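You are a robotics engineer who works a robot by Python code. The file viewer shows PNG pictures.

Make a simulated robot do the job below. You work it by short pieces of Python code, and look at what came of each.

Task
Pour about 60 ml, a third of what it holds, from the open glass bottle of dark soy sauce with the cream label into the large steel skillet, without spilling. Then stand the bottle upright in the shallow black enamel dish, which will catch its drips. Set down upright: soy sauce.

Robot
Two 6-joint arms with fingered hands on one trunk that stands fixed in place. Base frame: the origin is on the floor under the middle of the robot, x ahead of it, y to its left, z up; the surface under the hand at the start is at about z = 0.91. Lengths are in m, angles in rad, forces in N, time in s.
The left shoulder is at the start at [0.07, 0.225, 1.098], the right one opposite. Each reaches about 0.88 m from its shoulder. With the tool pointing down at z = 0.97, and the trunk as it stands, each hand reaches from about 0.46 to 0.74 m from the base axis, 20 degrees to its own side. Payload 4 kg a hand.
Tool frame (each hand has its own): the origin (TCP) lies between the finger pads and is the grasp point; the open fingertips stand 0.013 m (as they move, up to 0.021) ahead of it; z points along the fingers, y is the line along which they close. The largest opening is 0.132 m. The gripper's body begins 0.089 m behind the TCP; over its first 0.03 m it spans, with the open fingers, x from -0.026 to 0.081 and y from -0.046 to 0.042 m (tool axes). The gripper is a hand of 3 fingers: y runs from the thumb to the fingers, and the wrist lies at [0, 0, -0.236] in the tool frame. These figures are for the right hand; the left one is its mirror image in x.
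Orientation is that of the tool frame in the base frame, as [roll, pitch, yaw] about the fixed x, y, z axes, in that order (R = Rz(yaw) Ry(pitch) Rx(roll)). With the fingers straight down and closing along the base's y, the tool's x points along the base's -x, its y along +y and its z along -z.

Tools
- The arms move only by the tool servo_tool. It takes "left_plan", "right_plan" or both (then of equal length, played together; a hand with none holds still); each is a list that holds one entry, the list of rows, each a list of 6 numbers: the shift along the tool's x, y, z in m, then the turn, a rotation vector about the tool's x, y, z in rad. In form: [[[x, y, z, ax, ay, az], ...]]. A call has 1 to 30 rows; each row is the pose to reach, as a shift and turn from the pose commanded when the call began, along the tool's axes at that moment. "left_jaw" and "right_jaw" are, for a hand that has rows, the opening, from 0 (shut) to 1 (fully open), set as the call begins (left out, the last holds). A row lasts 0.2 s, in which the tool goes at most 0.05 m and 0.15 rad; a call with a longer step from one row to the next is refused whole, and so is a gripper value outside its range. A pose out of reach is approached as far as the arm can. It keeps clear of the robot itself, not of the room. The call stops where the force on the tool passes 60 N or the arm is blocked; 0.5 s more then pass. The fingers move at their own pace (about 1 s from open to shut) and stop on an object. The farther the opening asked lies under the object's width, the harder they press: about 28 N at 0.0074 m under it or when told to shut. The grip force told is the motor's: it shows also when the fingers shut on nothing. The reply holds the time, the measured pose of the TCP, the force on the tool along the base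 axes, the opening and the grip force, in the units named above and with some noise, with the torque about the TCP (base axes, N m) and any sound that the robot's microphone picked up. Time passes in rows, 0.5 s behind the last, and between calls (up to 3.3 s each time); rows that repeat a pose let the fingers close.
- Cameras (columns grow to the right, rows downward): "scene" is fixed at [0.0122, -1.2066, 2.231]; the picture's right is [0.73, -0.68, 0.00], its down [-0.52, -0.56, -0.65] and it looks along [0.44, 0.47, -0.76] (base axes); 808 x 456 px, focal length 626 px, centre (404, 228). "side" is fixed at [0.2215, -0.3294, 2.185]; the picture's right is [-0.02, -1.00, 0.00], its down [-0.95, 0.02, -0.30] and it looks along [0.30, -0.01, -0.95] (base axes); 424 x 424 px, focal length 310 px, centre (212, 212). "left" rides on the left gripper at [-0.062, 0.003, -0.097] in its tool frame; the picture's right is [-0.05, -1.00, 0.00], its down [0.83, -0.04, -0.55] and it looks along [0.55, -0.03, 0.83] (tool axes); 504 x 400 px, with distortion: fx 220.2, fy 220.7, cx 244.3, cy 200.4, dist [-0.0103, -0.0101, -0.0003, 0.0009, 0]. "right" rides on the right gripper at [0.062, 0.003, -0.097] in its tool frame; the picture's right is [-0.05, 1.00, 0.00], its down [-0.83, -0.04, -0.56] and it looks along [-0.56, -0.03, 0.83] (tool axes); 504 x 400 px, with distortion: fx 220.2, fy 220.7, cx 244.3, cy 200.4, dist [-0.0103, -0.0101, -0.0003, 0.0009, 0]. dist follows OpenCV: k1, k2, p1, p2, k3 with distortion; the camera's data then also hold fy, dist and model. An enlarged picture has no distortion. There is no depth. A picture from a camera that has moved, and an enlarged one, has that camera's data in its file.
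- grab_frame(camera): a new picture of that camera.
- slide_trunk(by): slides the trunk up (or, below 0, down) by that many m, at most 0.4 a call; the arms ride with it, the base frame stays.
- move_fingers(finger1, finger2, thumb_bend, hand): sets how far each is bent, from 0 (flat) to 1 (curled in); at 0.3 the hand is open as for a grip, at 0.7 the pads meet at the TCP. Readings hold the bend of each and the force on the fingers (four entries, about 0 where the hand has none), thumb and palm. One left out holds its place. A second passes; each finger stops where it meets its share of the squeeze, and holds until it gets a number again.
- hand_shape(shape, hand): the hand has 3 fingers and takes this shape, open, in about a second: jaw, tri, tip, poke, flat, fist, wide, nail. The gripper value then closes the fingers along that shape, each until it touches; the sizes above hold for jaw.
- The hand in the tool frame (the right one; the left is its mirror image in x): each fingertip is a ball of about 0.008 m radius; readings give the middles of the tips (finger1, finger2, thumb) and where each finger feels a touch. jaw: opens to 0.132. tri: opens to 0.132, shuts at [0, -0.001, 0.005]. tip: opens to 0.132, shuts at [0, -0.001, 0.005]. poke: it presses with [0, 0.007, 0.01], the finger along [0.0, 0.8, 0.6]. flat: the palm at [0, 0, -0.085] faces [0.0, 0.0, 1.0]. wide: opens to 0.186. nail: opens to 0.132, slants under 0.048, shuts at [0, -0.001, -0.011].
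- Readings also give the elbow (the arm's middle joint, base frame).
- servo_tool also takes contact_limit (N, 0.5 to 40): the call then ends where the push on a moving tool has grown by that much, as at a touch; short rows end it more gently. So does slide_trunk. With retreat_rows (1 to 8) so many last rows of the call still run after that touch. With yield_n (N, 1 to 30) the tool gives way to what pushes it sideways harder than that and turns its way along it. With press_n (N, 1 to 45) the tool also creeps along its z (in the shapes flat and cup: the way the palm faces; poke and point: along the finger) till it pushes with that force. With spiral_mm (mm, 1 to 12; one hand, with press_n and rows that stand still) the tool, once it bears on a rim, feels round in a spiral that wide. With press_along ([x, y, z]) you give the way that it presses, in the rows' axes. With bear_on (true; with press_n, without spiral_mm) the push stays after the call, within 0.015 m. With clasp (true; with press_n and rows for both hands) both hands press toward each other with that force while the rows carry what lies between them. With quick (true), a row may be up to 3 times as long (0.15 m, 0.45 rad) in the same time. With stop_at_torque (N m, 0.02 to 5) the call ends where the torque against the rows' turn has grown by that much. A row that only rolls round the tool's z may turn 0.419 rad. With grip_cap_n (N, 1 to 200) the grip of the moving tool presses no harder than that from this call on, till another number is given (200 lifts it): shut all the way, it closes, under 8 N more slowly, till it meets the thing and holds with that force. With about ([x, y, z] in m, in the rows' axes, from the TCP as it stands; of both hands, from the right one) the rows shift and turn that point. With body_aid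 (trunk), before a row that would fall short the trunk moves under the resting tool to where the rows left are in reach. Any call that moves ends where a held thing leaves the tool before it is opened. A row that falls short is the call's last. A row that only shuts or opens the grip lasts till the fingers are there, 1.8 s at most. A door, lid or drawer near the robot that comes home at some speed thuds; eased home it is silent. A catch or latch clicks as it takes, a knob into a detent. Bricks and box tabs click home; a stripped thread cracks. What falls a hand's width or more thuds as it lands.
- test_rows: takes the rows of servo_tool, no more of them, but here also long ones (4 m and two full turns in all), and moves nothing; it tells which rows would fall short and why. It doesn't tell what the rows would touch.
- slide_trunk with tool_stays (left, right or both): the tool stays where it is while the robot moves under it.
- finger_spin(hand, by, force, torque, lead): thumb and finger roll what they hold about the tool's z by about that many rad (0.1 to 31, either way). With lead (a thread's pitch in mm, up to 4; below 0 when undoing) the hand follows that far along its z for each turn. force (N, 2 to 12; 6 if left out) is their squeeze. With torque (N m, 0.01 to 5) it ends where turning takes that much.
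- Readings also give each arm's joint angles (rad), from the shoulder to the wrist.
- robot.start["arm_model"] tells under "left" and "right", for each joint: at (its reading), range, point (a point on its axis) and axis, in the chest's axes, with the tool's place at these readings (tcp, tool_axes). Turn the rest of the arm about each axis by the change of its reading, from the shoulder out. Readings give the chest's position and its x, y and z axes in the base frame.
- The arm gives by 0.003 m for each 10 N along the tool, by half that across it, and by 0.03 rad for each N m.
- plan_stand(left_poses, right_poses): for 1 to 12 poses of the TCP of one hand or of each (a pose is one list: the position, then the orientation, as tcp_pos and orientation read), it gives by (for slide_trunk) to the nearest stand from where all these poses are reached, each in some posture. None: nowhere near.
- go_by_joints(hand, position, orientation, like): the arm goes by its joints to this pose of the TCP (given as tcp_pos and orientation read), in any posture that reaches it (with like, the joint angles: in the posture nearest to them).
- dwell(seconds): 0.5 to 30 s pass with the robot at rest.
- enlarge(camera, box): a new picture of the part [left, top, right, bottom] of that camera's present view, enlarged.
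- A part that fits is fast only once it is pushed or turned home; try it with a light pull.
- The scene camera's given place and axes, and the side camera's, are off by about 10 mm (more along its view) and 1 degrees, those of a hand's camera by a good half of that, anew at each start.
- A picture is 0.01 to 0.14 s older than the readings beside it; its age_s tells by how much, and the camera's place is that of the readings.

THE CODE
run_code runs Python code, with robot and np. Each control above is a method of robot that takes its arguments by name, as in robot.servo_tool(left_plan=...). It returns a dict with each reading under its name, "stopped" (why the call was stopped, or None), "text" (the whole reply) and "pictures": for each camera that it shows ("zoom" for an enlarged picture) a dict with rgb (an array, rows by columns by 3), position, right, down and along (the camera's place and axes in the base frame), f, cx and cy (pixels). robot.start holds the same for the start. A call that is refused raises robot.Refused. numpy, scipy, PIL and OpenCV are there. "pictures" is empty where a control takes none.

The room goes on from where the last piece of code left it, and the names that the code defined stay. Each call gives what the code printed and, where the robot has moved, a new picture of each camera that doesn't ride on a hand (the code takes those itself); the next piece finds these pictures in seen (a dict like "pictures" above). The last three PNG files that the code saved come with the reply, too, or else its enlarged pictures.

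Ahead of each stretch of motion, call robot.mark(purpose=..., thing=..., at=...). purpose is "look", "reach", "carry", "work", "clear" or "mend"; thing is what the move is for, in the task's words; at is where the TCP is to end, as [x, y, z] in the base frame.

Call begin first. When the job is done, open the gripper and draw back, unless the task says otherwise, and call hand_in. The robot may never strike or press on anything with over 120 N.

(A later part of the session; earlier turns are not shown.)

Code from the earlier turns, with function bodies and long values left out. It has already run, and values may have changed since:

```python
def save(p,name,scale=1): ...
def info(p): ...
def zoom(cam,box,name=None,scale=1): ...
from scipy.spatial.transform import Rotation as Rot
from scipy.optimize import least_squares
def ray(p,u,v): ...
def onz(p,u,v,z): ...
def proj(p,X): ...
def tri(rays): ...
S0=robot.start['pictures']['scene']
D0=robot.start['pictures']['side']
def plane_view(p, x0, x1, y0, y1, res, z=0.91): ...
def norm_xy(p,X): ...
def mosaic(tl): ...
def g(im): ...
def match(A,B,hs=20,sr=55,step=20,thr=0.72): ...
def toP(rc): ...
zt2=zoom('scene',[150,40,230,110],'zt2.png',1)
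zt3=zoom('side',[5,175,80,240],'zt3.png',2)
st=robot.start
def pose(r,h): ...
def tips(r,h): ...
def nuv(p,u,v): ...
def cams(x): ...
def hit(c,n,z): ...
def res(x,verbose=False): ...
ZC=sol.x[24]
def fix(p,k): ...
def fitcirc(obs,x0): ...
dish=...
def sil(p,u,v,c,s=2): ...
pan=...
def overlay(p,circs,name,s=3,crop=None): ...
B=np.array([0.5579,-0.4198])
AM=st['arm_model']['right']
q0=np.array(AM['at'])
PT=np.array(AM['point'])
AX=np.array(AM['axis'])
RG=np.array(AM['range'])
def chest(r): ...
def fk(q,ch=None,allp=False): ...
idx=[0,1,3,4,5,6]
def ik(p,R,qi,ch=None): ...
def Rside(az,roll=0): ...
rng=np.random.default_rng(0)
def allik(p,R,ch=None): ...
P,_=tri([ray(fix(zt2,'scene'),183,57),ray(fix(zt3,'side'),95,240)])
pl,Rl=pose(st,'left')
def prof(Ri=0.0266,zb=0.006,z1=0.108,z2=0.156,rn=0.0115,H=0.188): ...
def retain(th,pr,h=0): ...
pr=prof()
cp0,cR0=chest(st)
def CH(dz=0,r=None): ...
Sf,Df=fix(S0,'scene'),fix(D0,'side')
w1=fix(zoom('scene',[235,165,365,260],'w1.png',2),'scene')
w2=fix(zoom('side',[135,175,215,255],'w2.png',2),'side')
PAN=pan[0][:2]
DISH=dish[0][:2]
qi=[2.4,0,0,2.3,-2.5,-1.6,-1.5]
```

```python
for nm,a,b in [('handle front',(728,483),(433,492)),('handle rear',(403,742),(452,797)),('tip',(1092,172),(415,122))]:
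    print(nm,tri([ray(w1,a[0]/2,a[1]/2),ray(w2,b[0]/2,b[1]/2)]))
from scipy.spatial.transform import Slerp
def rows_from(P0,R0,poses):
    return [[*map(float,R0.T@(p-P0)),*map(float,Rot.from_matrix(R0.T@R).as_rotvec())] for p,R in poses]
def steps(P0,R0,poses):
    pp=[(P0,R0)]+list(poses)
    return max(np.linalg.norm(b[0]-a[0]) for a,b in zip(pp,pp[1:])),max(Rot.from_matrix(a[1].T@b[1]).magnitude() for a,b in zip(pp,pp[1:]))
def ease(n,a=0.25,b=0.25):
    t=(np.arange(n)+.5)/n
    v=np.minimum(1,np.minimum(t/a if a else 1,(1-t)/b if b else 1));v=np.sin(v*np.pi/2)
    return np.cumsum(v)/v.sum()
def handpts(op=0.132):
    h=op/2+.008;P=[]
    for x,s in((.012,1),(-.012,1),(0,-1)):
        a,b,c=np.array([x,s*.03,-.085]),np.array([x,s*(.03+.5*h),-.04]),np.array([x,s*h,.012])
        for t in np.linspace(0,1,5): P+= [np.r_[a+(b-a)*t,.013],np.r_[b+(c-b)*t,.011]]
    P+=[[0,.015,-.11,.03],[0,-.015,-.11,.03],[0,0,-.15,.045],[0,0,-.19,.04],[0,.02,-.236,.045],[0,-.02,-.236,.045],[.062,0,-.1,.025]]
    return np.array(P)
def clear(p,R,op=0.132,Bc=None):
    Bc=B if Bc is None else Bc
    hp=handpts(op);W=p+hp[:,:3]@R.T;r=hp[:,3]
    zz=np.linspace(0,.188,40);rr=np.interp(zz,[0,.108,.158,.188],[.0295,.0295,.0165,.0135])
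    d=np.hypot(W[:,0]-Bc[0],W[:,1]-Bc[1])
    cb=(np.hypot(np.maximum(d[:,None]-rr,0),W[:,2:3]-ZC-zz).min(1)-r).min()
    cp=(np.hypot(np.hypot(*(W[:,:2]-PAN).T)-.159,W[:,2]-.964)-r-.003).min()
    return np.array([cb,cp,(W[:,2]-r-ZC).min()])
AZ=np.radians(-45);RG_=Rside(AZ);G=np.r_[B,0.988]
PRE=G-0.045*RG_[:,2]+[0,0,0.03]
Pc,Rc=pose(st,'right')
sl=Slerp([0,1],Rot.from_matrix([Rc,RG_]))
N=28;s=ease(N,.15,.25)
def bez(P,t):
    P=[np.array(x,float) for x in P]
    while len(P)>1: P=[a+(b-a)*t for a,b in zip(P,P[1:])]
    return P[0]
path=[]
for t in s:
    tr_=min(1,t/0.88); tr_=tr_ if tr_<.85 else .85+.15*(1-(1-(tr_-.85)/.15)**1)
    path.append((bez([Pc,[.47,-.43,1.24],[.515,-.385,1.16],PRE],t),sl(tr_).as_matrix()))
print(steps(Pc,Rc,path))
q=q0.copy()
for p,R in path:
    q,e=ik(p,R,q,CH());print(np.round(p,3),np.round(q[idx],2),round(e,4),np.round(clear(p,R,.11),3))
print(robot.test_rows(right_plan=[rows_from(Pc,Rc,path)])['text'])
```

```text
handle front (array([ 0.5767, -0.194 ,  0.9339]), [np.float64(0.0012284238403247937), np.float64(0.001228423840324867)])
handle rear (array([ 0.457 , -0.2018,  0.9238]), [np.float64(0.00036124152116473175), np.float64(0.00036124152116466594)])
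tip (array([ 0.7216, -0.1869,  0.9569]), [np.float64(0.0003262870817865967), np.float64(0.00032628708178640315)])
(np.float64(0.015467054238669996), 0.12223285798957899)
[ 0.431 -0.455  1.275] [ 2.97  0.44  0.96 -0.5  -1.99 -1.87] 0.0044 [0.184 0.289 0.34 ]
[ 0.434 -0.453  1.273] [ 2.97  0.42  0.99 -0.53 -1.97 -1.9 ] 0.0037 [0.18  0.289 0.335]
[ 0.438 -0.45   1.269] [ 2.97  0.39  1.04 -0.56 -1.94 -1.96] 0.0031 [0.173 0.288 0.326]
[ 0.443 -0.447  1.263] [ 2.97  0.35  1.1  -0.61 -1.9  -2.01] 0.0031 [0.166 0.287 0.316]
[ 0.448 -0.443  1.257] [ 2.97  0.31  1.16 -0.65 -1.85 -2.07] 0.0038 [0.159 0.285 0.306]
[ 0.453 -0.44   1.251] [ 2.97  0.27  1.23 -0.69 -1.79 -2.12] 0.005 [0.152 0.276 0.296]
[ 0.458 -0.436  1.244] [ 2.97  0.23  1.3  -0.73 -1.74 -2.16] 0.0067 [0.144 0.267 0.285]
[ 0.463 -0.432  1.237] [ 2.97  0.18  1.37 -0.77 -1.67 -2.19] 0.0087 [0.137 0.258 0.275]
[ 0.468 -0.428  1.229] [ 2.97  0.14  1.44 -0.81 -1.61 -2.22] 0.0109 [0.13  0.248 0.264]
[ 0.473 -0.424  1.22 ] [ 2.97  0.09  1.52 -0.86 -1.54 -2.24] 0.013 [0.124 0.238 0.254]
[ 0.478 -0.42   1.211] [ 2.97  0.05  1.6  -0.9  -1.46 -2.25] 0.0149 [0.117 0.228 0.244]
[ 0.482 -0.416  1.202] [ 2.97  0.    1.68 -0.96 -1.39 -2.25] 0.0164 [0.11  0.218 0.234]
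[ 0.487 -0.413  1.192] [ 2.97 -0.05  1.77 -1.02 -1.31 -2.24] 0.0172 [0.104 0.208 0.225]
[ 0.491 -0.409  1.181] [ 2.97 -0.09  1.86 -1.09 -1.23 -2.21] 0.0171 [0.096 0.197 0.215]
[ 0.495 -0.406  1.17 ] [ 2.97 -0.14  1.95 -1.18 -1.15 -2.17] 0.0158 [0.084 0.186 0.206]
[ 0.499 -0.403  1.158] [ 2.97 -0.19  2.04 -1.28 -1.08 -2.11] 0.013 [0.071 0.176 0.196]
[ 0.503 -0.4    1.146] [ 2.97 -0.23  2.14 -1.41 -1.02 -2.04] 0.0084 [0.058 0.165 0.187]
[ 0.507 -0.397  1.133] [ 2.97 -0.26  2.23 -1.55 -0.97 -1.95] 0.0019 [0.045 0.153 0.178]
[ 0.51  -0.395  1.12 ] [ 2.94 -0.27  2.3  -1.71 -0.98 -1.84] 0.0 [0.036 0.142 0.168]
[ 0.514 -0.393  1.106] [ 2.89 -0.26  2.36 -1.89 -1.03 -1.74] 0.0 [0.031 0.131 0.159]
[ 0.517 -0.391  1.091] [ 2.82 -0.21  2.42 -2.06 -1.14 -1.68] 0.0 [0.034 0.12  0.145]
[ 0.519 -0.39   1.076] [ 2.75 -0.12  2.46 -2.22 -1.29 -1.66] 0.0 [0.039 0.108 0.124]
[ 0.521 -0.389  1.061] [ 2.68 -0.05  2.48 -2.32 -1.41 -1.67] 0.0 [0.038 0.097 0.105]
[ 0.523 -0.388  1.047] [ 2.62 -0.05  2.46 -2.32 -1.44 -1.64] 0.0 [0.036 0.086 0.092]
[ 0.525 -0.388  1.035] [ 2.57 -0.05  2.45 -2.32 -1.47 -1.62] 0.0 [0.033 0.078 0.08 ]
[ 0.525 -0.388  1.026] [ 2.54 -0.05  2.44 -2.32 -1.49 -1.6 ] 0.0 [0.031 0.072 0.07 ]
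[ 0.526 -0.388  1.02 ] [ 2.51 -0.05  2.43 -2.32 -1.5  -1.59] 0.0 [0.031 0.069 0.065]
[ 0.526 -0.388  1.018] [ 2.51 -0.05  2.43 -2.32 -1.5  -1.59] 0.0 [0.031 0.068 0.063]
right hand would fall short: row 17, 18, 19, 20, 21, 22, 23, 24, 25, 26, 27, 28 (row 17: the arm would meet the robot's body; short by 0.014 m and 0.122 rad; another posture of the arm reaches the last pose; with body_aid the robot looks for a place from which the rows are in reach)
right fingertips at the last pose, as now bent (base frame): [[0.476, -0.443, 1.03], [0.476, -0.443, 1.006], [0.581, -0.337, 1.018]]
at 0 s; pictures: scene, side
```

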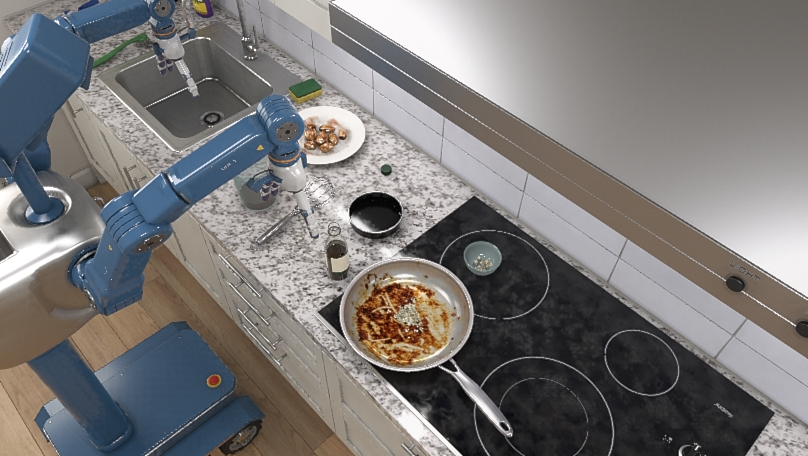

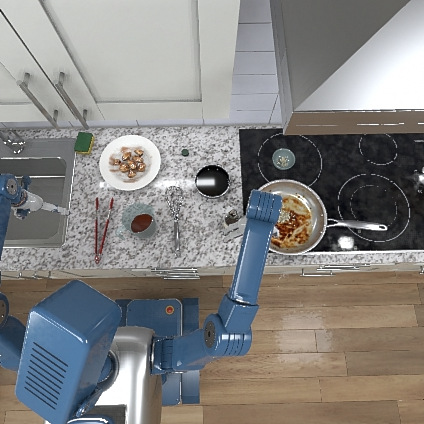

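```python
qs,e=ik(Pc,Rc,q0,CH());print(qs,e)
def jpath(qa,qb,s,Pa,Ra,ch):
    pa,ra=fk(qa,ch);dp=Pa-pa;dr=Rot.from_matrix(Ra@ra.T).as_rotvec();out=[]
    for t in s:
        p,R=fk(qa+(qb-qa)*t,ch);out.append((p+dp*(1-t),Rot.from_rotvec(dr*(1-t)).as_matrix()@R))
    return out
for azd in (-45,-43,-41):
    RG_=Rside(np.radians(azd));PRE=G-0.04*RG_[:,2]+[0,0,0.03]
    qp,e=ik(PRE,RG_,[2.5,0,0,2.4,-2.3,-1.5,-1.6],CH())
    path=jpath(q0,qp,ease(26,.15,.25),Pc,Rc,CH())
    print(azd,qp,e,steps(Pc,Rc,path))
    if azd==-45:
        for p,R in path: print(np.round(p,3),np.round(clear(p,R,.11),3))
    print(robot.test_rows(right_plan=[rows_from(Pc,Rc,path+[(G,RG_),(G+[0,0,.08],RG_)])])['text'])
```

```text
[ 2.9671  0.4491  0.      0.9498 -0.4908 -1.9962 -1.8534] 0.004706078814830331
-45 [ 2.5038 -0.015   0.      2.418  -2.3462 -1.5156 -1.6101] 2.5694975585473903e-12 (np.float64(0.024711859060936803), 0.13198772682753745)
[ 0.431 -0.457  1.272] [0.181 0.287 0.337]
[ 0.431 -0.46   1.263] [0.169 0.28  0.323]
[ 0.431 -0.466  1.249] [0.154 0.272 0.304]
[ 0.431 -0.473  1.236] [0.14  0.254 0.284]
[ 0.431 -0.48   1.224] [0.131 0.235 0.266]
[ 0.431 -0.487  1.214] [0.126 0.218 0.251]
[ 0.432 -0.494  1.206] [0.124 0.204 0.238]
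[ 0.434 -0.5    1.2  ] [0.119 0.192 0.228]
[ 0.436 -0.505  1.195] [0.113 0.182 0.22 ]
[ 0.441 -0.509  1.191] [0.108 0.174 0.214]
[ 0.447 -0.511  1.187] [0.101 0.167 0.21 ]
[ 0.454 -0.512  1.183] [0.092 0.161 0.206]
[ 0.462 -0.511  1.178] [0.078 0.155 0.202]
[ 0.472 -0.508  1.172] [0.066 0.15  0.199]
[ 0.482 -0.504  1.165] [0.056 0.144 0.195]
[ 0.492 -0.497  1.157] [0.047 0.137 0.18 ]
[ 0.503 -0.488  1.146] [0.039 0.13  0.159]
[ 0.513 -0.478  1.133] [0.033 0.121 0.139]
[ 0.521 -0.466  1.117] [0.019 0.11  0.121]
[ 0.528 -0.452  1.099] [0.006 0.099 0.105]
[ 0.532 -0.437  1.08 ] [0.006 0.086 0.091]
[ 0.534 -0.423  1.061] [0.013 0.075 0.08 ]
[ 0.534 -0.41   1.043] [0.018 0.068 0.072]
[ 0.532 -0.4    1.03 ] [0.023 0.065 0.067]
[ 0.53  -0.394  1.021] [0.027 0.064 0.064]
[ 0.53  -0.392  1.018] [0.028 0.064 0.063]
every row is in reach
right fingertips at the last pose, as now bent (base frame): [[0.508, -0.475, 1.08], [0.508, -0.475, 1.056], [0.612, -0.368, 1.068]]
-43 [ 2.5081  0.0542  0.      2.44   -2.4254 -1.5626 -1.6349] 1.6762040072942927e-12 (np.float64(0.025598760004941094), 0.1335456764303347)
every row is in reach
right fingertips at the last pose, as now bent (base frame): [[0.51, -0.476, 1.08], [0.51, -0.476, 1.056], [0.611, -0.366, 1.068]]
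-41 [ 2.5136  0.1328  0.      2.4605 -2.5106 -1.6094 -1.6737] 7.418512719811815e-15 (np.float64(0.026504664858960747), 0.13500191377189352)
every row is in reach
right fingertips at the last pose, as now bent (base frame): [[0.512, -0.478, 1.08], [0.512, -0.478, 1.056], [0.609, -0.365, 1.068]]
at 0 s; pictures: scene, side
```

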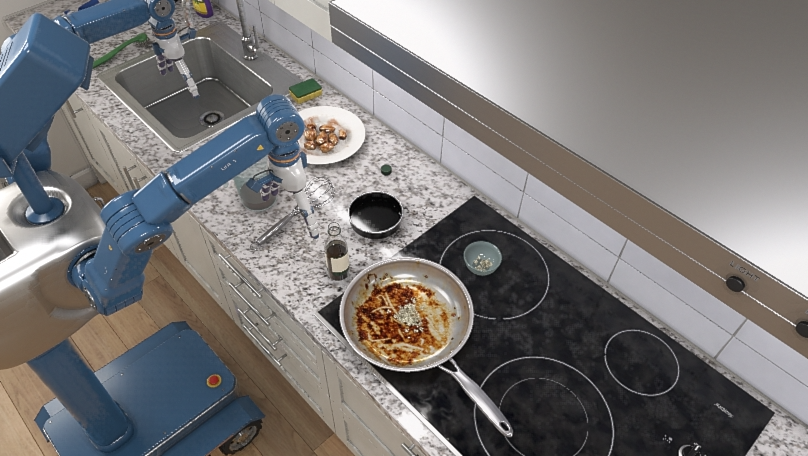

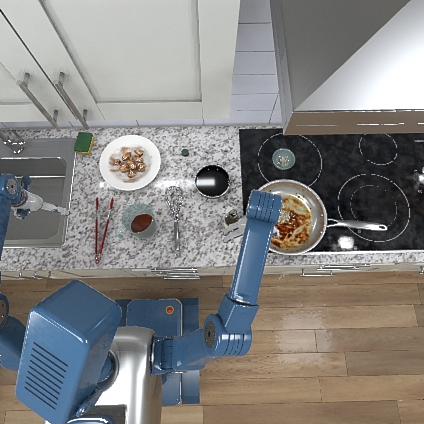

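```python
AZ=np.radians(-44);RG_=Rside(AZ);PRE=G-0.04*RG_[:,2]+[0,0,0.035]
qp,e=ik(PRE,RG_,[2.5,0,0,2.4,-2.3,-1.5,-1.6],CH());ch=CH()
pa,ra=fk(q0,ch);dp=Pc-pa;dr=Rot.from_matrix(Rc@ra.T).as_rotvec()
def mk(x,s):
    c1=q0+(qp-q0)/3;c2=q0+(qp-q0)*2/3;c1[idx]+=x[:6];c2[idx]+=x[6:]
    out=[];Q=[]
    for t in s:
        q=bez([q0,c1,c2,qp],t);p,R=fk(q,ch);Q.append(q)
        out.append((p+dp*(1-t),Rot.from_rotvec(dr*(1-t)).as_matrix()@R))
    return out,np.array(Q)
ts=np.linspace(0,1,21)
def cost(x):
    pth,Q=mk(x,ts);P=np.array([p for p,R in pth])
    cl=np.array([clear(p,R,.106)[0] for p,R in pth])
    dR=np.array([Rot.from_matrix(a[1].T@b[1]).magnitude() for a,b in zip(pth,pth[1:])])
    need=np.interp(ts,[0,.75,1],[.05,.045,.025])
    return np.r_[np.diff(P,axis=0).ravel()*10,dR*1.5,np.maximum(need-cl,0)*30,np.maximum(Q[:,0]-(3.0-.12*np.minimum(ts*4,1)),0)*3,np.maximum(-Q[:,1],0)*5,np.maximum(Q[:,3]-2.45,0)*5,np.maximum(-1.98-Q[:,5],0)*5,x*.1]
xs=least_squares(cost,np.zeros(12),max_nfev=40).x
path,Q=mk(xs,ease(26,.15,.25));print(steps(Pc,Rc,path))
for (p,R),q in zip(path,Q): print(np.round(p,3),np.round(q[idx],2),np.round(clear(p,R,.106),3))
AP=np.radians(-50);Rp=Rside(AP,1.5);m=np.r_[PAN,1.05]-0.02*Rside(AP)[:,1]
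print(robot.test_rows(right_plan=[rows_from(Pc,Rc,path)])['text'])
tst=path[1::2]+[(G,RG_),(G+[0,0,.08],RG_),(np.array([.63,-.5,1.08]),Rside(AP,.6)),(m-.11*Rp[:,0],Rp),(np.array([.7,-.52,1.08]),Rside(AP,.3)),(np.r_[DISH,1.06],Rside(np.radians(-25))),(np.r_[DISH,.992],Rside(np.radians(-25))),(np.r_[DISH,1.03]-.07*Rside(np.radians(-25))[:,2],Rside(np.radians(-28)))]
print(robot.test_rows(right_plan=[rows_from(Pc,Rc,tst)])['text'])
```

```text
(np.float64(0.022310174104179303), 0.13745426695347684)
[ 0.433 -0.454  1.273] [ 2.99  0.45  1.01 -0.51 -1.96 -1.85] [0.181 0.287 0.338]
[ 0.44  -0.45   1.264] [ 2.98  0.42  1.04 -0.53 -1.94 -1.9 ] [0.17  0.28  0.326]
[ 0.449 -0.447  1.251] [ 2.96  0.39  1.1  -0.56 -1.89 -1.96] [0.154 0.27  0.309]
[ 0.459 -0.445  1.238] [ 2.94  0.35  1.16 -0.61 -1.84 -2.02] [0.138 0.261 0.291]
[ 0.468 -0.445  1.226] [ 2.92  0.31  1.22 -0.67 -1.78 -2.07] [0.123 0.251 0.274]
[ 0.476 -0.448  1.216] [ 2.9   0.27  1.28 -0.73 -1.72 -2.11] [0.11  0.235 0.26 ]
[ 0.484 -0.451  1.208] [ 2.89  0.24  1.35 -0.8  -1.66 -2.14] [0.1   0.221 0.248]
[ 0.491 -0.455  1.203] [ 2.89  0.2   1.41 -0.88 -1.6  -2.17] [0.092 0.209 0.24 ]
[ 0.499 -0.459  1.199] [ 2.88  0.17  1.47 -0.96 -1.54 -2.19] [0.086 0.198 0.234]
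[ 0.507 -0.463  1.197] [ 2.87  0.14  1.54 -1.05 -1.48 -2.19] [0.082 0.19  0.23 ]
[ 0.515 -0.465  1.194] [ 2.87  0.12  1.6  -1.14 -1.43 -2.19] [0.079 0.183 0.227]
[ 0.524 -0.466  1.192] [ 2.86  0.09  1.67 -1.24 -1.38 -2.19] [0.077 0.178 0.226]
[ 0.532 -0.465  1.189] [ 2.85  0.07  1.74 -1.33 -1.34 -2.17] [0.074 0.174 0.224]
[ 0.539 -0.463  1.184] [ 2.84  0.05  1.8  -1.43 -1.31 -2.15] [0.069 0.17  0.221]
[ 0.546 -0.46   1.177] [ 2.83  0.03  1.87 -1.53 -1.28 -2.12] [0.063 0.165 0.217]
[ 0.551 -0.455  1.167] [ 2.82  0.02  1.93 -1.64 -1.26 -2.09] [0.057 0.158 0.211]
[ 0.556 -0.449  1.154] [ 2.8   0.01  2.   -1.74 -1.25 -2.05] [0.049 0.149 0.203]
[ 0.558 -0.442  1.14 ] [ 2.78 -0.    2.07 -1.84 -1.26 -2.  ] [0.043 0.138 0.192]
[ 0.558 -0.435  1.122] [ 2.75 -0.01  2.13 -1.94 -1.27 -1.95] [0.04  0.125 0.174]
[ 0.557 -0.427  1.103] [ 2.71 -0.01  2.2  -2.04 -1.3  -1.89] [0.033 0.111 0.151]
[ 0.553 -0.419  1.082] [ 2.67 -0.    2.26 -2.14 -1.34 -1.83] [0.031 0.096 0.128]
[ 0.547 -0.411  1.063] [ 2.63 -0.    2.32 -2.22 -1.39 -1.77] [0.029 0.083 0.107]
[ 0.541 -0.403  1.046] [ 2.59  0.01  2.37 -2.29 -1.44 -1.71] [0.026 0.074 0.09 ]
[ 0.535 -0.397  1.034] [ 2.56  0.01  2.4  -2.34 -1.49 -1.67] [0.025 0.069 0.078]
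[ 0.531 -0.393  1.026] [ 2.53  0.02  2.43 -2.37 -1.52 -1.64] [0.026 0.066 0.07 ]
[ 0.529 -0.392  1.023] [ 2.53  0.02  2.43 -2.38 -1.53 -1.63] [0.027 0.066 0.068]
every row is in reach
right fingertips at the last pose, as now bent (base frame): [[0.48, -0.448, 1.035], [0.48, -0.448, 1.011], [0.583, -0.34, 1.023]]
every row is in reach
right fingertips at the last pose, as now bent (base frame): [[0.657, -0.386, 1.043], [0.657, -0.386, 1.019], [0.726, -0.253, 1.031]]
at 0 s; pictures: scene, side
```

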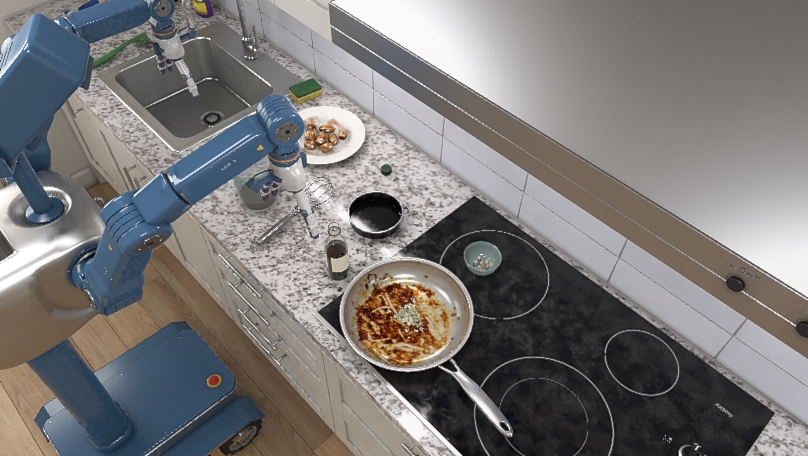

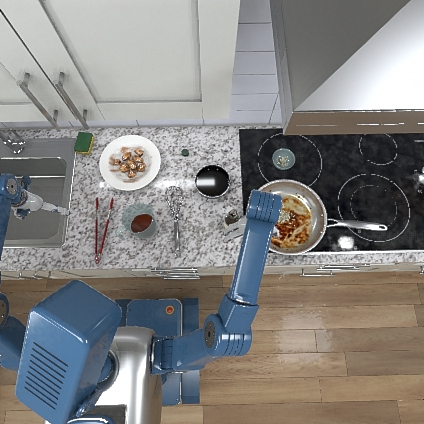

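```python
CMD=[Pc.copy(),Rc.copy()]
def show(r):
    print('t',r['time_s'],'stop',r['stopped'],'pos',r['right_tcp_pos'],'ori',r['right_orientation'],'F',r['right_ft_force'],'M',r['right_moment'],'w',r['right_grip_width'],'gf',r['right_finger_force'],'q',r['right_joint angles'])
def go(poses,**kw):
    global CMD,LAST
    r=robot.servo_tool(right_plan=[rows_from(CMD[0],CMD[1],poses)],**kw)
    CMD=[np.array(poses[-1][0]),np.array(poses[-1][1])];LAST=r;show(r)
    p,R=pose(r,'right');print('err',p-CMD[0],Rot.from_matrix(R@CMD[1].T).as_rotvec())
    return r
robot.mark(purpose='reach',thing='soy sauce bottle',at=[float(x) for x in G])
r=go(path)
print(r['text'])
h1=fix(robot.grab_frame(camera='right')['pictures']['right'],'right')
overlay(h1,[(*B,ZC+.001,0.029,(255,0,0)),(*B,ZC+.088,0.0266,(0,255,0)),(*B,ZC+.105,0.0293,(0,0,255)),(*B,ZC+.16,0.0135,(255,255,0)),(*B,1.0985,0.0135,(255,0,255))],'h1.png',3)
```

```text
t 6.3 stop None pos [0.5286, -0.3921, 1.022] ori [-1.521, -1.569, -2.387] F [0.0, -0.9, -0.2] M [0.0, -0.01, 0.0] w 0.1319 gf 0.0 q [2.525, 0.031, 0.0, 2.438, -2.395, -1.538, -1.634]
err [-0.0005 -0.0001 -0.001 ] [ 0.0012 -0.0013  0.0015]
time_s: 6.3
left_tcp_pos: [0.5474, 0.2251, 1.1686]
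left_orientation: [3.142, -0.003, 3.141]
left_ft_force: [0.1, 0.2, 0.0]
left_moment: [0.01, 0.02, -0.01]
left_grip_width: 0.1319
left_finger_force: 0.1
left_shape: jaw
left_bend: [0.3, 0.3, 0.3]
left_finger forces: [0.0, 0.1, 0.0, 0.1, 0.0, 0.0]
left_fingertips: [[-0.012, 0.0746, 0.0043], [0.0112, 0.0737, 0.0045], [0.0004, -0.0757, 0.0045]]
left_joint angles: [2.812, 0.0, 0.0, 1.265, 0.0, -1.531, 1.571]
left_elbow: [0.2019, 0.2233, 1.3933]
right_tcp_pos: [0.5286, -0.3921, 1.022]
right_orientation: [-1.521, -1.569, -2.387]
right_ft_force: [0.0, -0.9, -0.2]
right_moment: [0.0, -0.01, 0.0]
right_grip_width: 0.1319
right_finger_force: 0.0
right_shape: jaw
right_bend: [0.3, 0.3, 0.3]
right_finger forces: [0.0, 0.1, 0.1, 0.1, 0.0, 0.0]
right_fingertips: [[0.0117, 0.0742, 0.0052], [-0.0125, 0.0736, 0.0047], [-0.0001, -0.0753, 0.004]]
right_joint angles: [2.525, 0.031, 0.0, 2.438, -2.395, -1.538, -1.634]
right_elbow: [0.2793, -0.2363, 1.3424]
right joints allow a turn about the tool's z of: [4.538, -1.222]
trunk travel left (down, up): [-0.631, 0.209]
chest position: [0.0192, -0.0006, 1.098]
chest axes: [[0.9998, -0.0002, -0.019], [0.0002, 1.0, -0.0002], [0.019, 0.0002, 0.9998]]
at 6 s; pictures: scene, side, h1.png
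```

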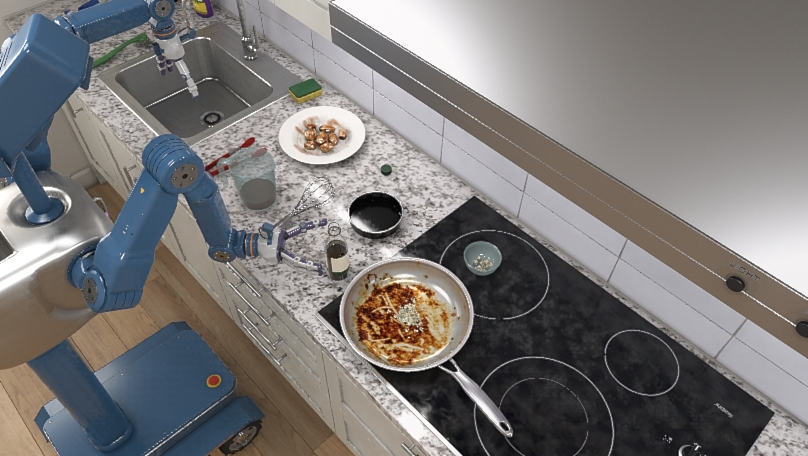

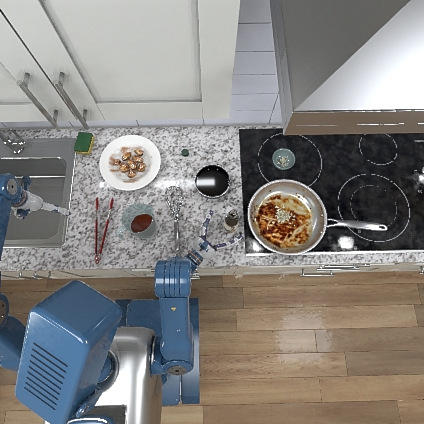

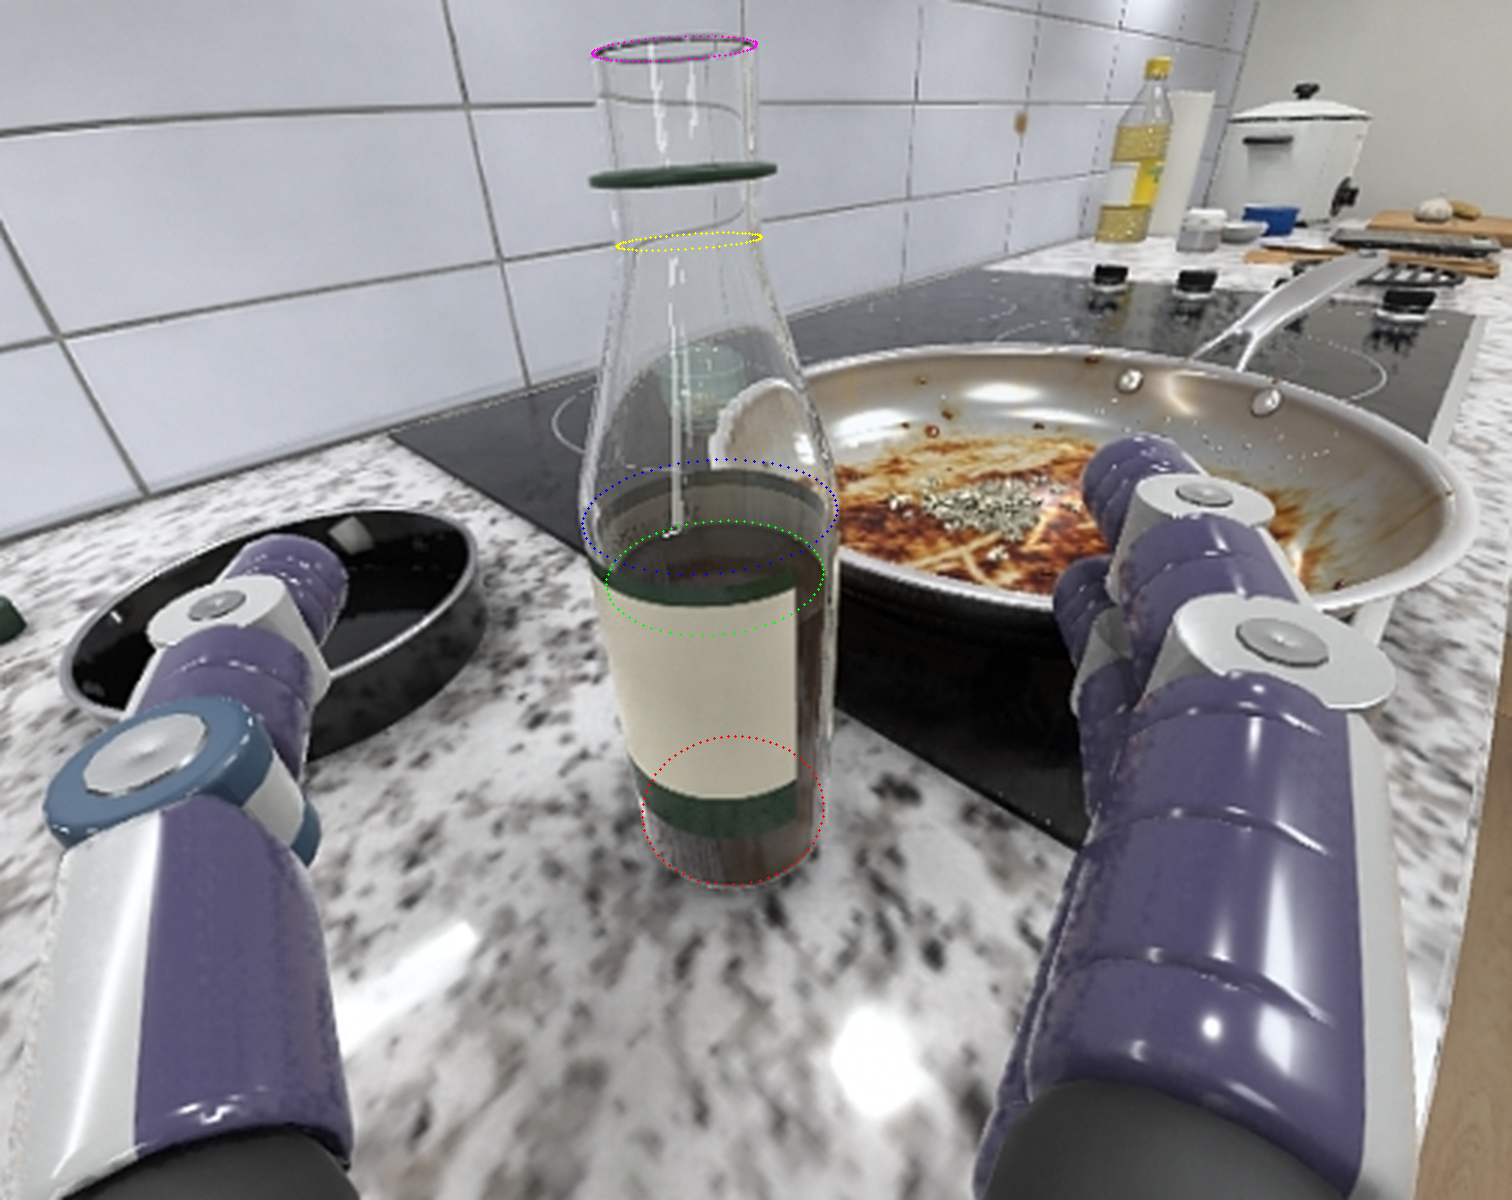

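```python
e1=fix(zoom('right',[130,0,330,160],'e1.png',3),'right')
e2=fix(zoom('right',[140,140,340,300],'e2.png',3),'right')
e3=fix(zoom('side',[180,195,260,275],'e3.png',3),'side')
```

```text
at 6 s; pictures: e1.png, e2.png, e3.png
```

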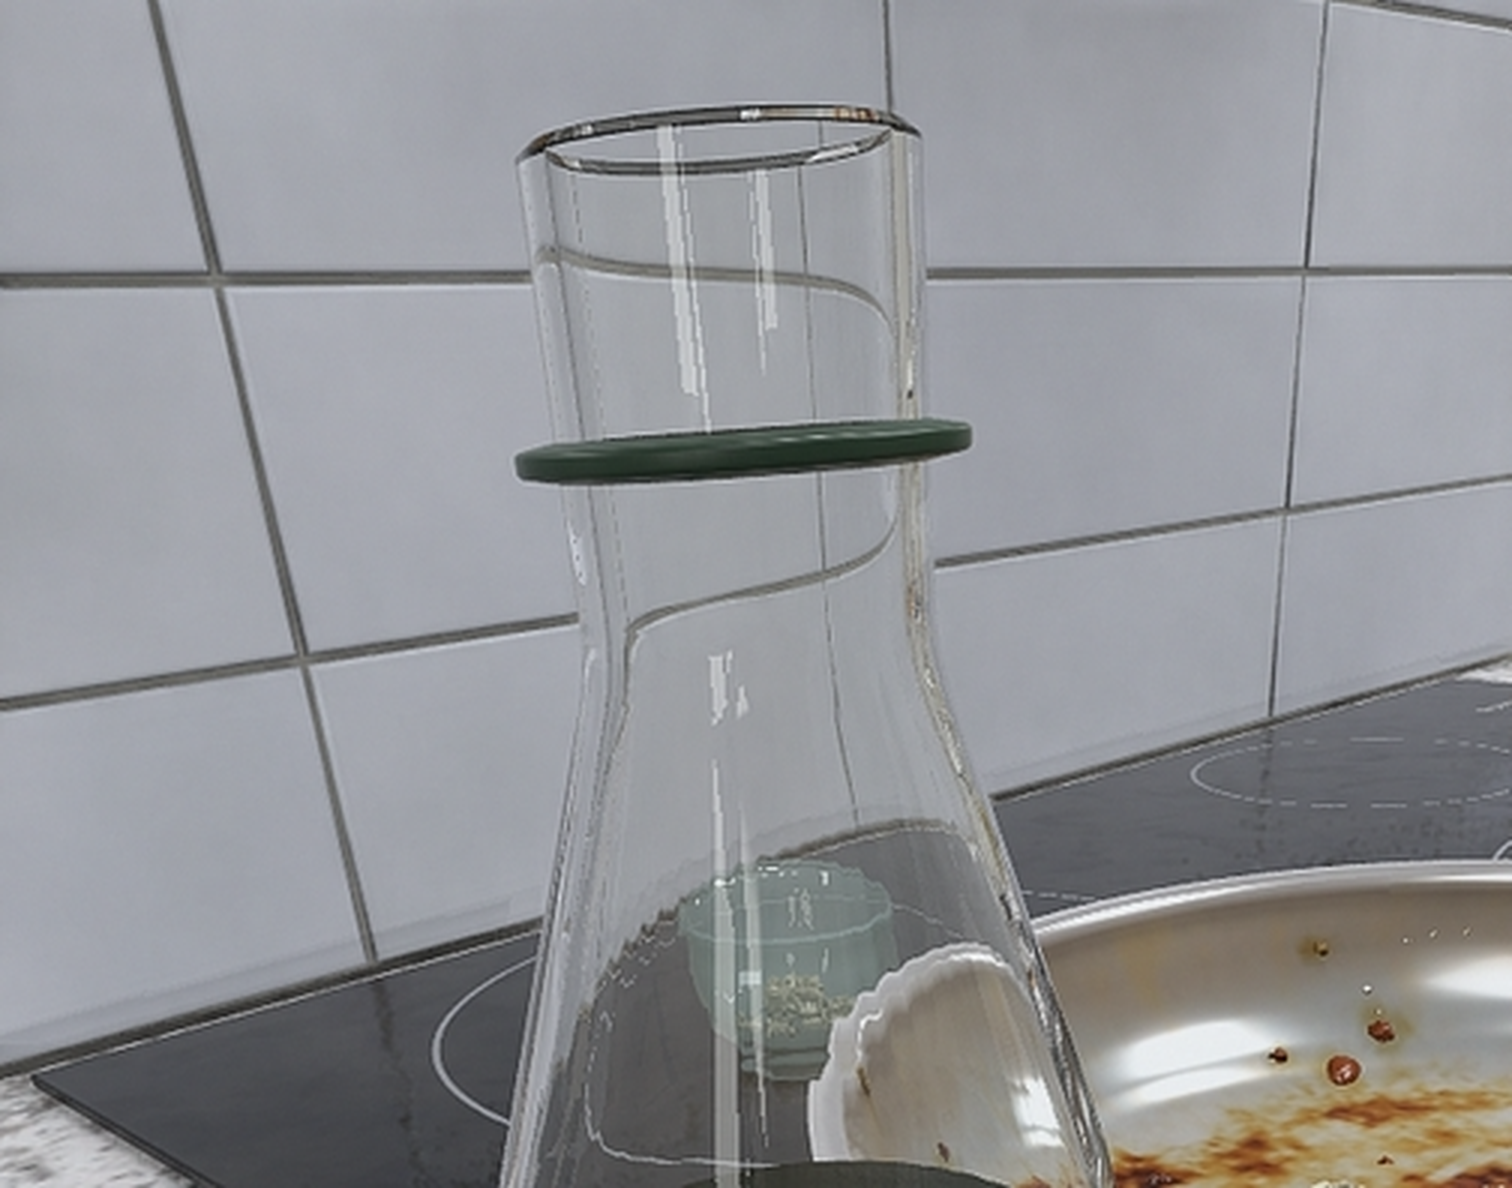

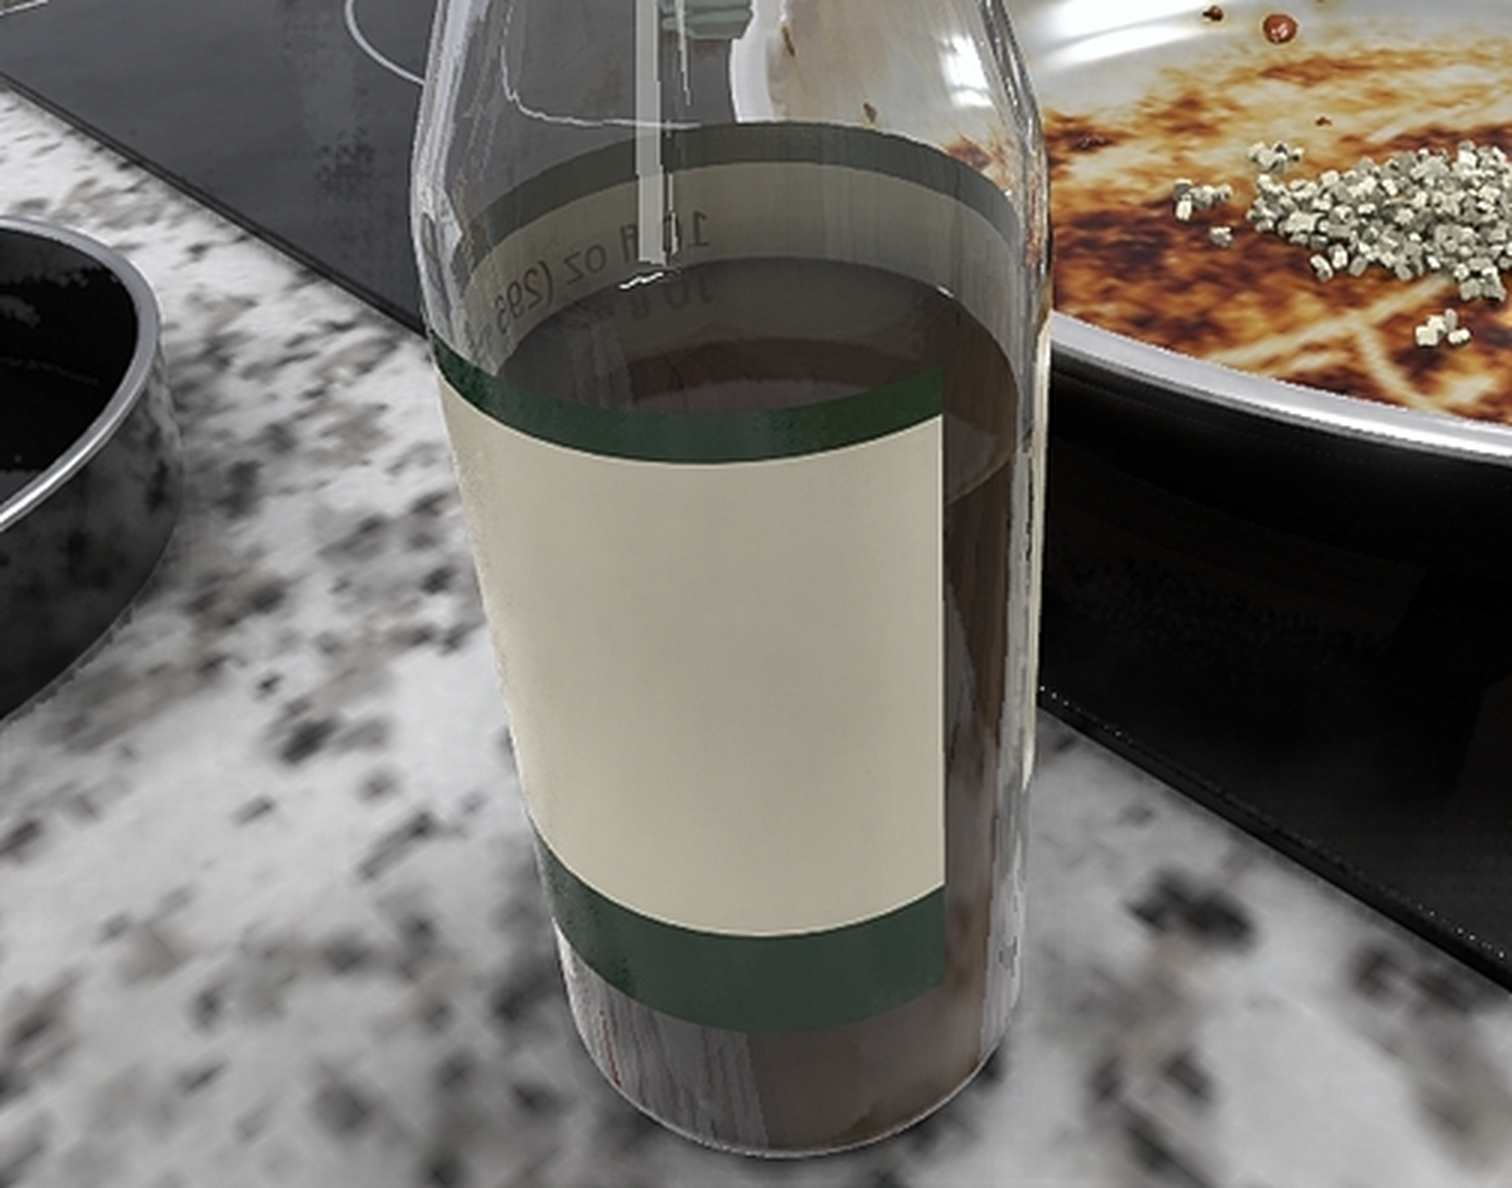

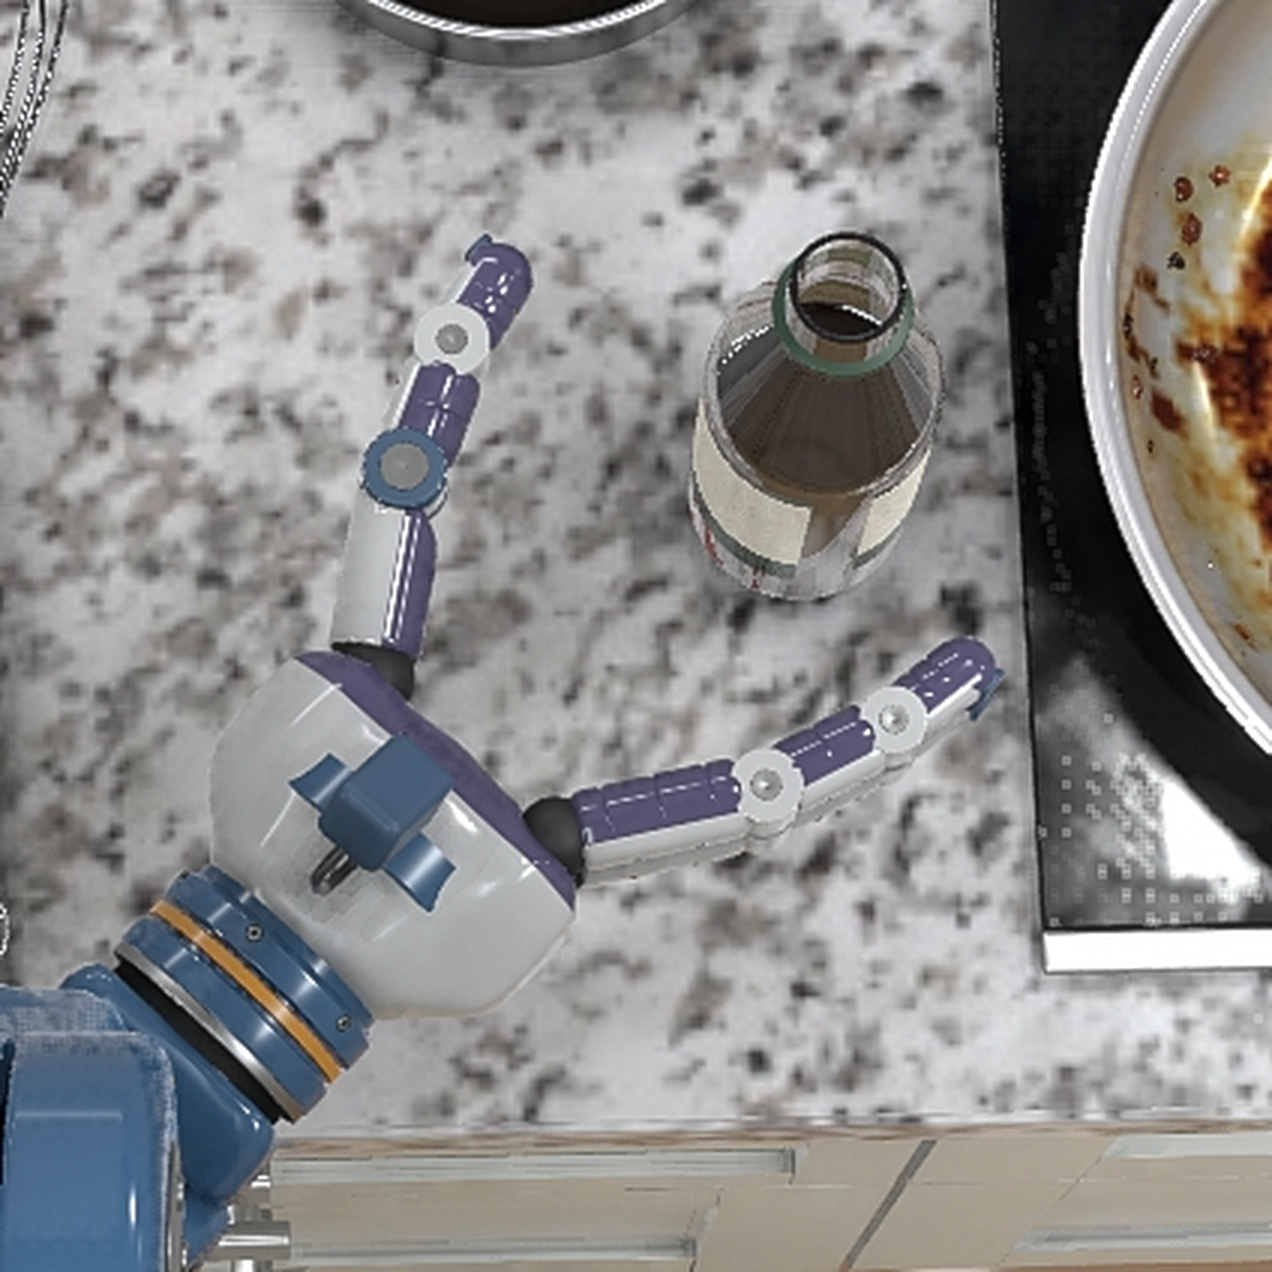

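```python
def silz(p,pts,s=3):
    out=[]
    for u,v in pts: out.append(sil(p,u,v,B,s)[::-1])
    return np.array(out)
Lp=np.r_[silz(e1,[(515,160),(545,350),(568,520),(580,620),(582,680),(572,780),(548,900),(520,1060),(500,1180)]),silz(e2,[(440,0),(420,100),(411,190),(425,310),(480,580),(535,830),(578,1030)])]
Rp_=np.r_[silz(e1,[(922,133),(927,350),(932,530),(937,600),(950,680),(990,800),(1030,920),(1085,1070),(1115,1170)]),silz(e2,[(1000,0),(1035,90),(1050,170),(1052,320),(1045,600),(1030,800),(1020,1000)])]
print(np.c_[Lp,Rp_])
print('label top',fitcirc([(e2,[(430,335),(520,385),(700,415),(860,398),(942,366)],3)],[*B,1.01,.029]))
def level(p,pts,s,Ri,c=None):
    c=B if c is None else c;out=[]
    for u,v,far in pts:
        o,d=ray(p,(u+.5)/s-.5,(v+.5)/s-.5);oc=o[:2]-c;a=d[:2]@d[:2];b=oc@d[:2];cc=oc@oc-Ri**2
        t=(-b+far*np.sqrt(max(b*b-a*cc,0)))/a;out.append(o[2]+t*d[2]-ZC)
    return np.array(out)
print('level',level(e2,[(780,255,1),(950,500,-1),(985,478,-1)],3,.0268),'label top',level(e2,[(700,415,-1),(760,122,1),(760,1032,-1),(770,1158,-1)],3,.0293))
G2=G+0.010*RG_[:,2]
pth=[(bez([PRE,PRE+(G2-PRE)*.3+[0,0,-.012],G2],t),RG_) for t in ease(7,.3,.5)]
for p,R in pth: print(np.round(p,3),np.round(clear(p,R,.095),3))
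```

```text
[[ 0.1874  0.0139  0.1876  0.0137]
 [ 0.177   0.0136  0.1757  0.0137]
 [ 0.1667  0.0135  0.1646  0.0137]
 [ 0.1601  0.0136  0.1599  0.014 ]
 [ 0.156   0.0141  0.1543  0.0149]
 [ 0.1489  0.016   0.1454  0.018 ]
 [ 0.14    0.0193  0.1358  0.0213]
 [ 0.1271  0.0239  0.1229  0.0263]
 [ 0.1168  0.0274  0.1138  0.0292]
 [ 0.1287  0.0232  0.1255  0.0249]
 [ 0.1205  0.0263  0.1176  0.0282]
 [ 0.1125  0.0285  0.1102  0.0298]
 [ 0.1007  0.0294  0.0948  0.0306]
 [ 0.0687  0.0293  0.0606  0.0312]
 [ 0.0312  0.0288  0.0301  0.0306]
 [-0.0063  0.0283 -0.0068  0.0305]]
label top (array([ 0.4506, -0.3297,  1.083 ,  0.    ]), np.float64(2.710681389591677e-10))
level [0.0869 0.0841 0.0829] label top [ 0.1015  0.102   0.0218 -0.0016]
[ 0.531 -0.394  1.02 ] [0.021 0.064 0.064]
[ 0.535 -0.398  1.012] [0.018 0.055 0.057]
[ 0.542 -0.404  1.005] [0.016 0.045 0.049]
[ 0.549 -0.411  0.998] [0.015 0.033 0.043]
[ 0.557 -0.419  0.993] [0.016 0.022 0.037]
[ 0.563 -0.425  0.989] [0.016 0.014 0.034]
[ 0.565 -0.427  0.988] [0.016 0.012 0.033]
at 6 s; pictures: none, as the robot has not moved
```

```python
G2=G+0.010*RG_[:,2]+0.0005*RG_[:,1]
pth=[(bez([PRE,PRE+(G2-PRE)*.3+[0,0,-.012],G2],t),RG_) for t in ease(7,.3,.5)]
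robot.mark(purpose='reach',thing='soy sauce bottle',at=[float(x) for x in G2])
r=go(pth,right_jaw=0.68)
print(r['right_fingertips'],r['right_finger forces'])
if r['stopped'] is None and max(r['right_finger forces'])<1 and np.linalg.norm(r['right_ft_force'])<3:
    r=go([(G2,RG_)],right_jaw=0.0)
    print('\n'.join(l for l in r['text'].split('\n') if not l.startswith('left')))
h2=fix(robot.grab_frame(camera='right')['pictures']['right'],'right')
overlay(h2,[(*B,ZC+.001,0.029,(255,0,0)),(*B,ZC+.087,0.027,(0,255,0)),(*B,ZC+.102,0.0298,(0,0,255)),(*B,ZC+.022,0.0298,(255,255,0))],'h2.png',3)
e3=fix(zoom('side',[195,190,265,260]),'side');overlay(e3,[(*B,1.0985,0.0137,(255,0,255))],'e3.png',3)
```

```text
t 8.3 stop None pos [0.5629, -0.4256, 0.988] ori [-1.416, -1.567, -2.491] F [0.0, -0.1, -0.3] M [0.01, 0.04, -0.01] w 0.0872 gf 0.1 q [2.384, 0.265, 0.0, 2.276, -2.574, -1.613, -1.765]
err [-0.0018  0.0015  0.    ] [ 0.0023 -0.003   0.0025]
[[0.0125, 0.053, 0.0048], [-0.0122, 0.0542, 0.0046], [0.0007, -0.0535, 0.0041]] [0.0, 0.0, 0.0, 0.1, 0.0, 0.0]
t 11.6 stop None pos [0.5629, -0.426, 0.988] ori [-1.529, -1.567, -2.38] F [1.9, 0.8, -0.6] M [0.05, -0.05, 0.0] w 0.0443 gf 28.5 q [2.386, 0.269, 0.0, 2.276, -2.578, -1.614, -1.766]
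err [-0.0018  0.0011  0.    ] [ 0.0026 -0.0027  0.0005]
time_s: 11.6
right_tcp_pos: [0.5629, -0.426, 0.988]
right_orientation: [-1.529, -1.567, -2.38]
right_ft_force: [1.9, 0.8, -0.6]
right_mean force: [0.33, -0.17, 0.0]
right_moment: [0.05, -0.05, 0.0]
right_grip_width: 0.0443
right_finger_force: 28.5
right_shape: jaw
right_bend: [0.6, 0.6, 0.53]
right_finger forces: [11.4, 12.1, 0.1, 0.0, 25.3, 0.0]
right_fingertips: [[0.0119, 0.0239, 0.0049], [-0.0121, 0.0238, 0.0041], [0.0002, -0.0338, 0.0025]]
right_touch: [[0.0124, 0.0207, 0.0009], [-0.0119, 0.0205, 0.0006], [-0.0004, -0.0331, -0.0087]]
right_joint angles: [2.386, 0.269, 0.0, 2.276, -2.578, -1.614, -1.766]
right_elbow: [0.301, -0.3114, 1.3026]
right joints allow a turn about the tool's z of: [4.712, -1.222]
trunk travel left (down, up): [-0.631, 0.209]
chest position: [0.0196, -0.0007, 1.098]
chest axes: [[0.9998, -0.0001, -0.0193], [0.0001, 1.0, -0.0002], [0.0193, 0.0002, 0.9998]]
at 12 s; pictures: scene, side, h2.png, e3.png
```

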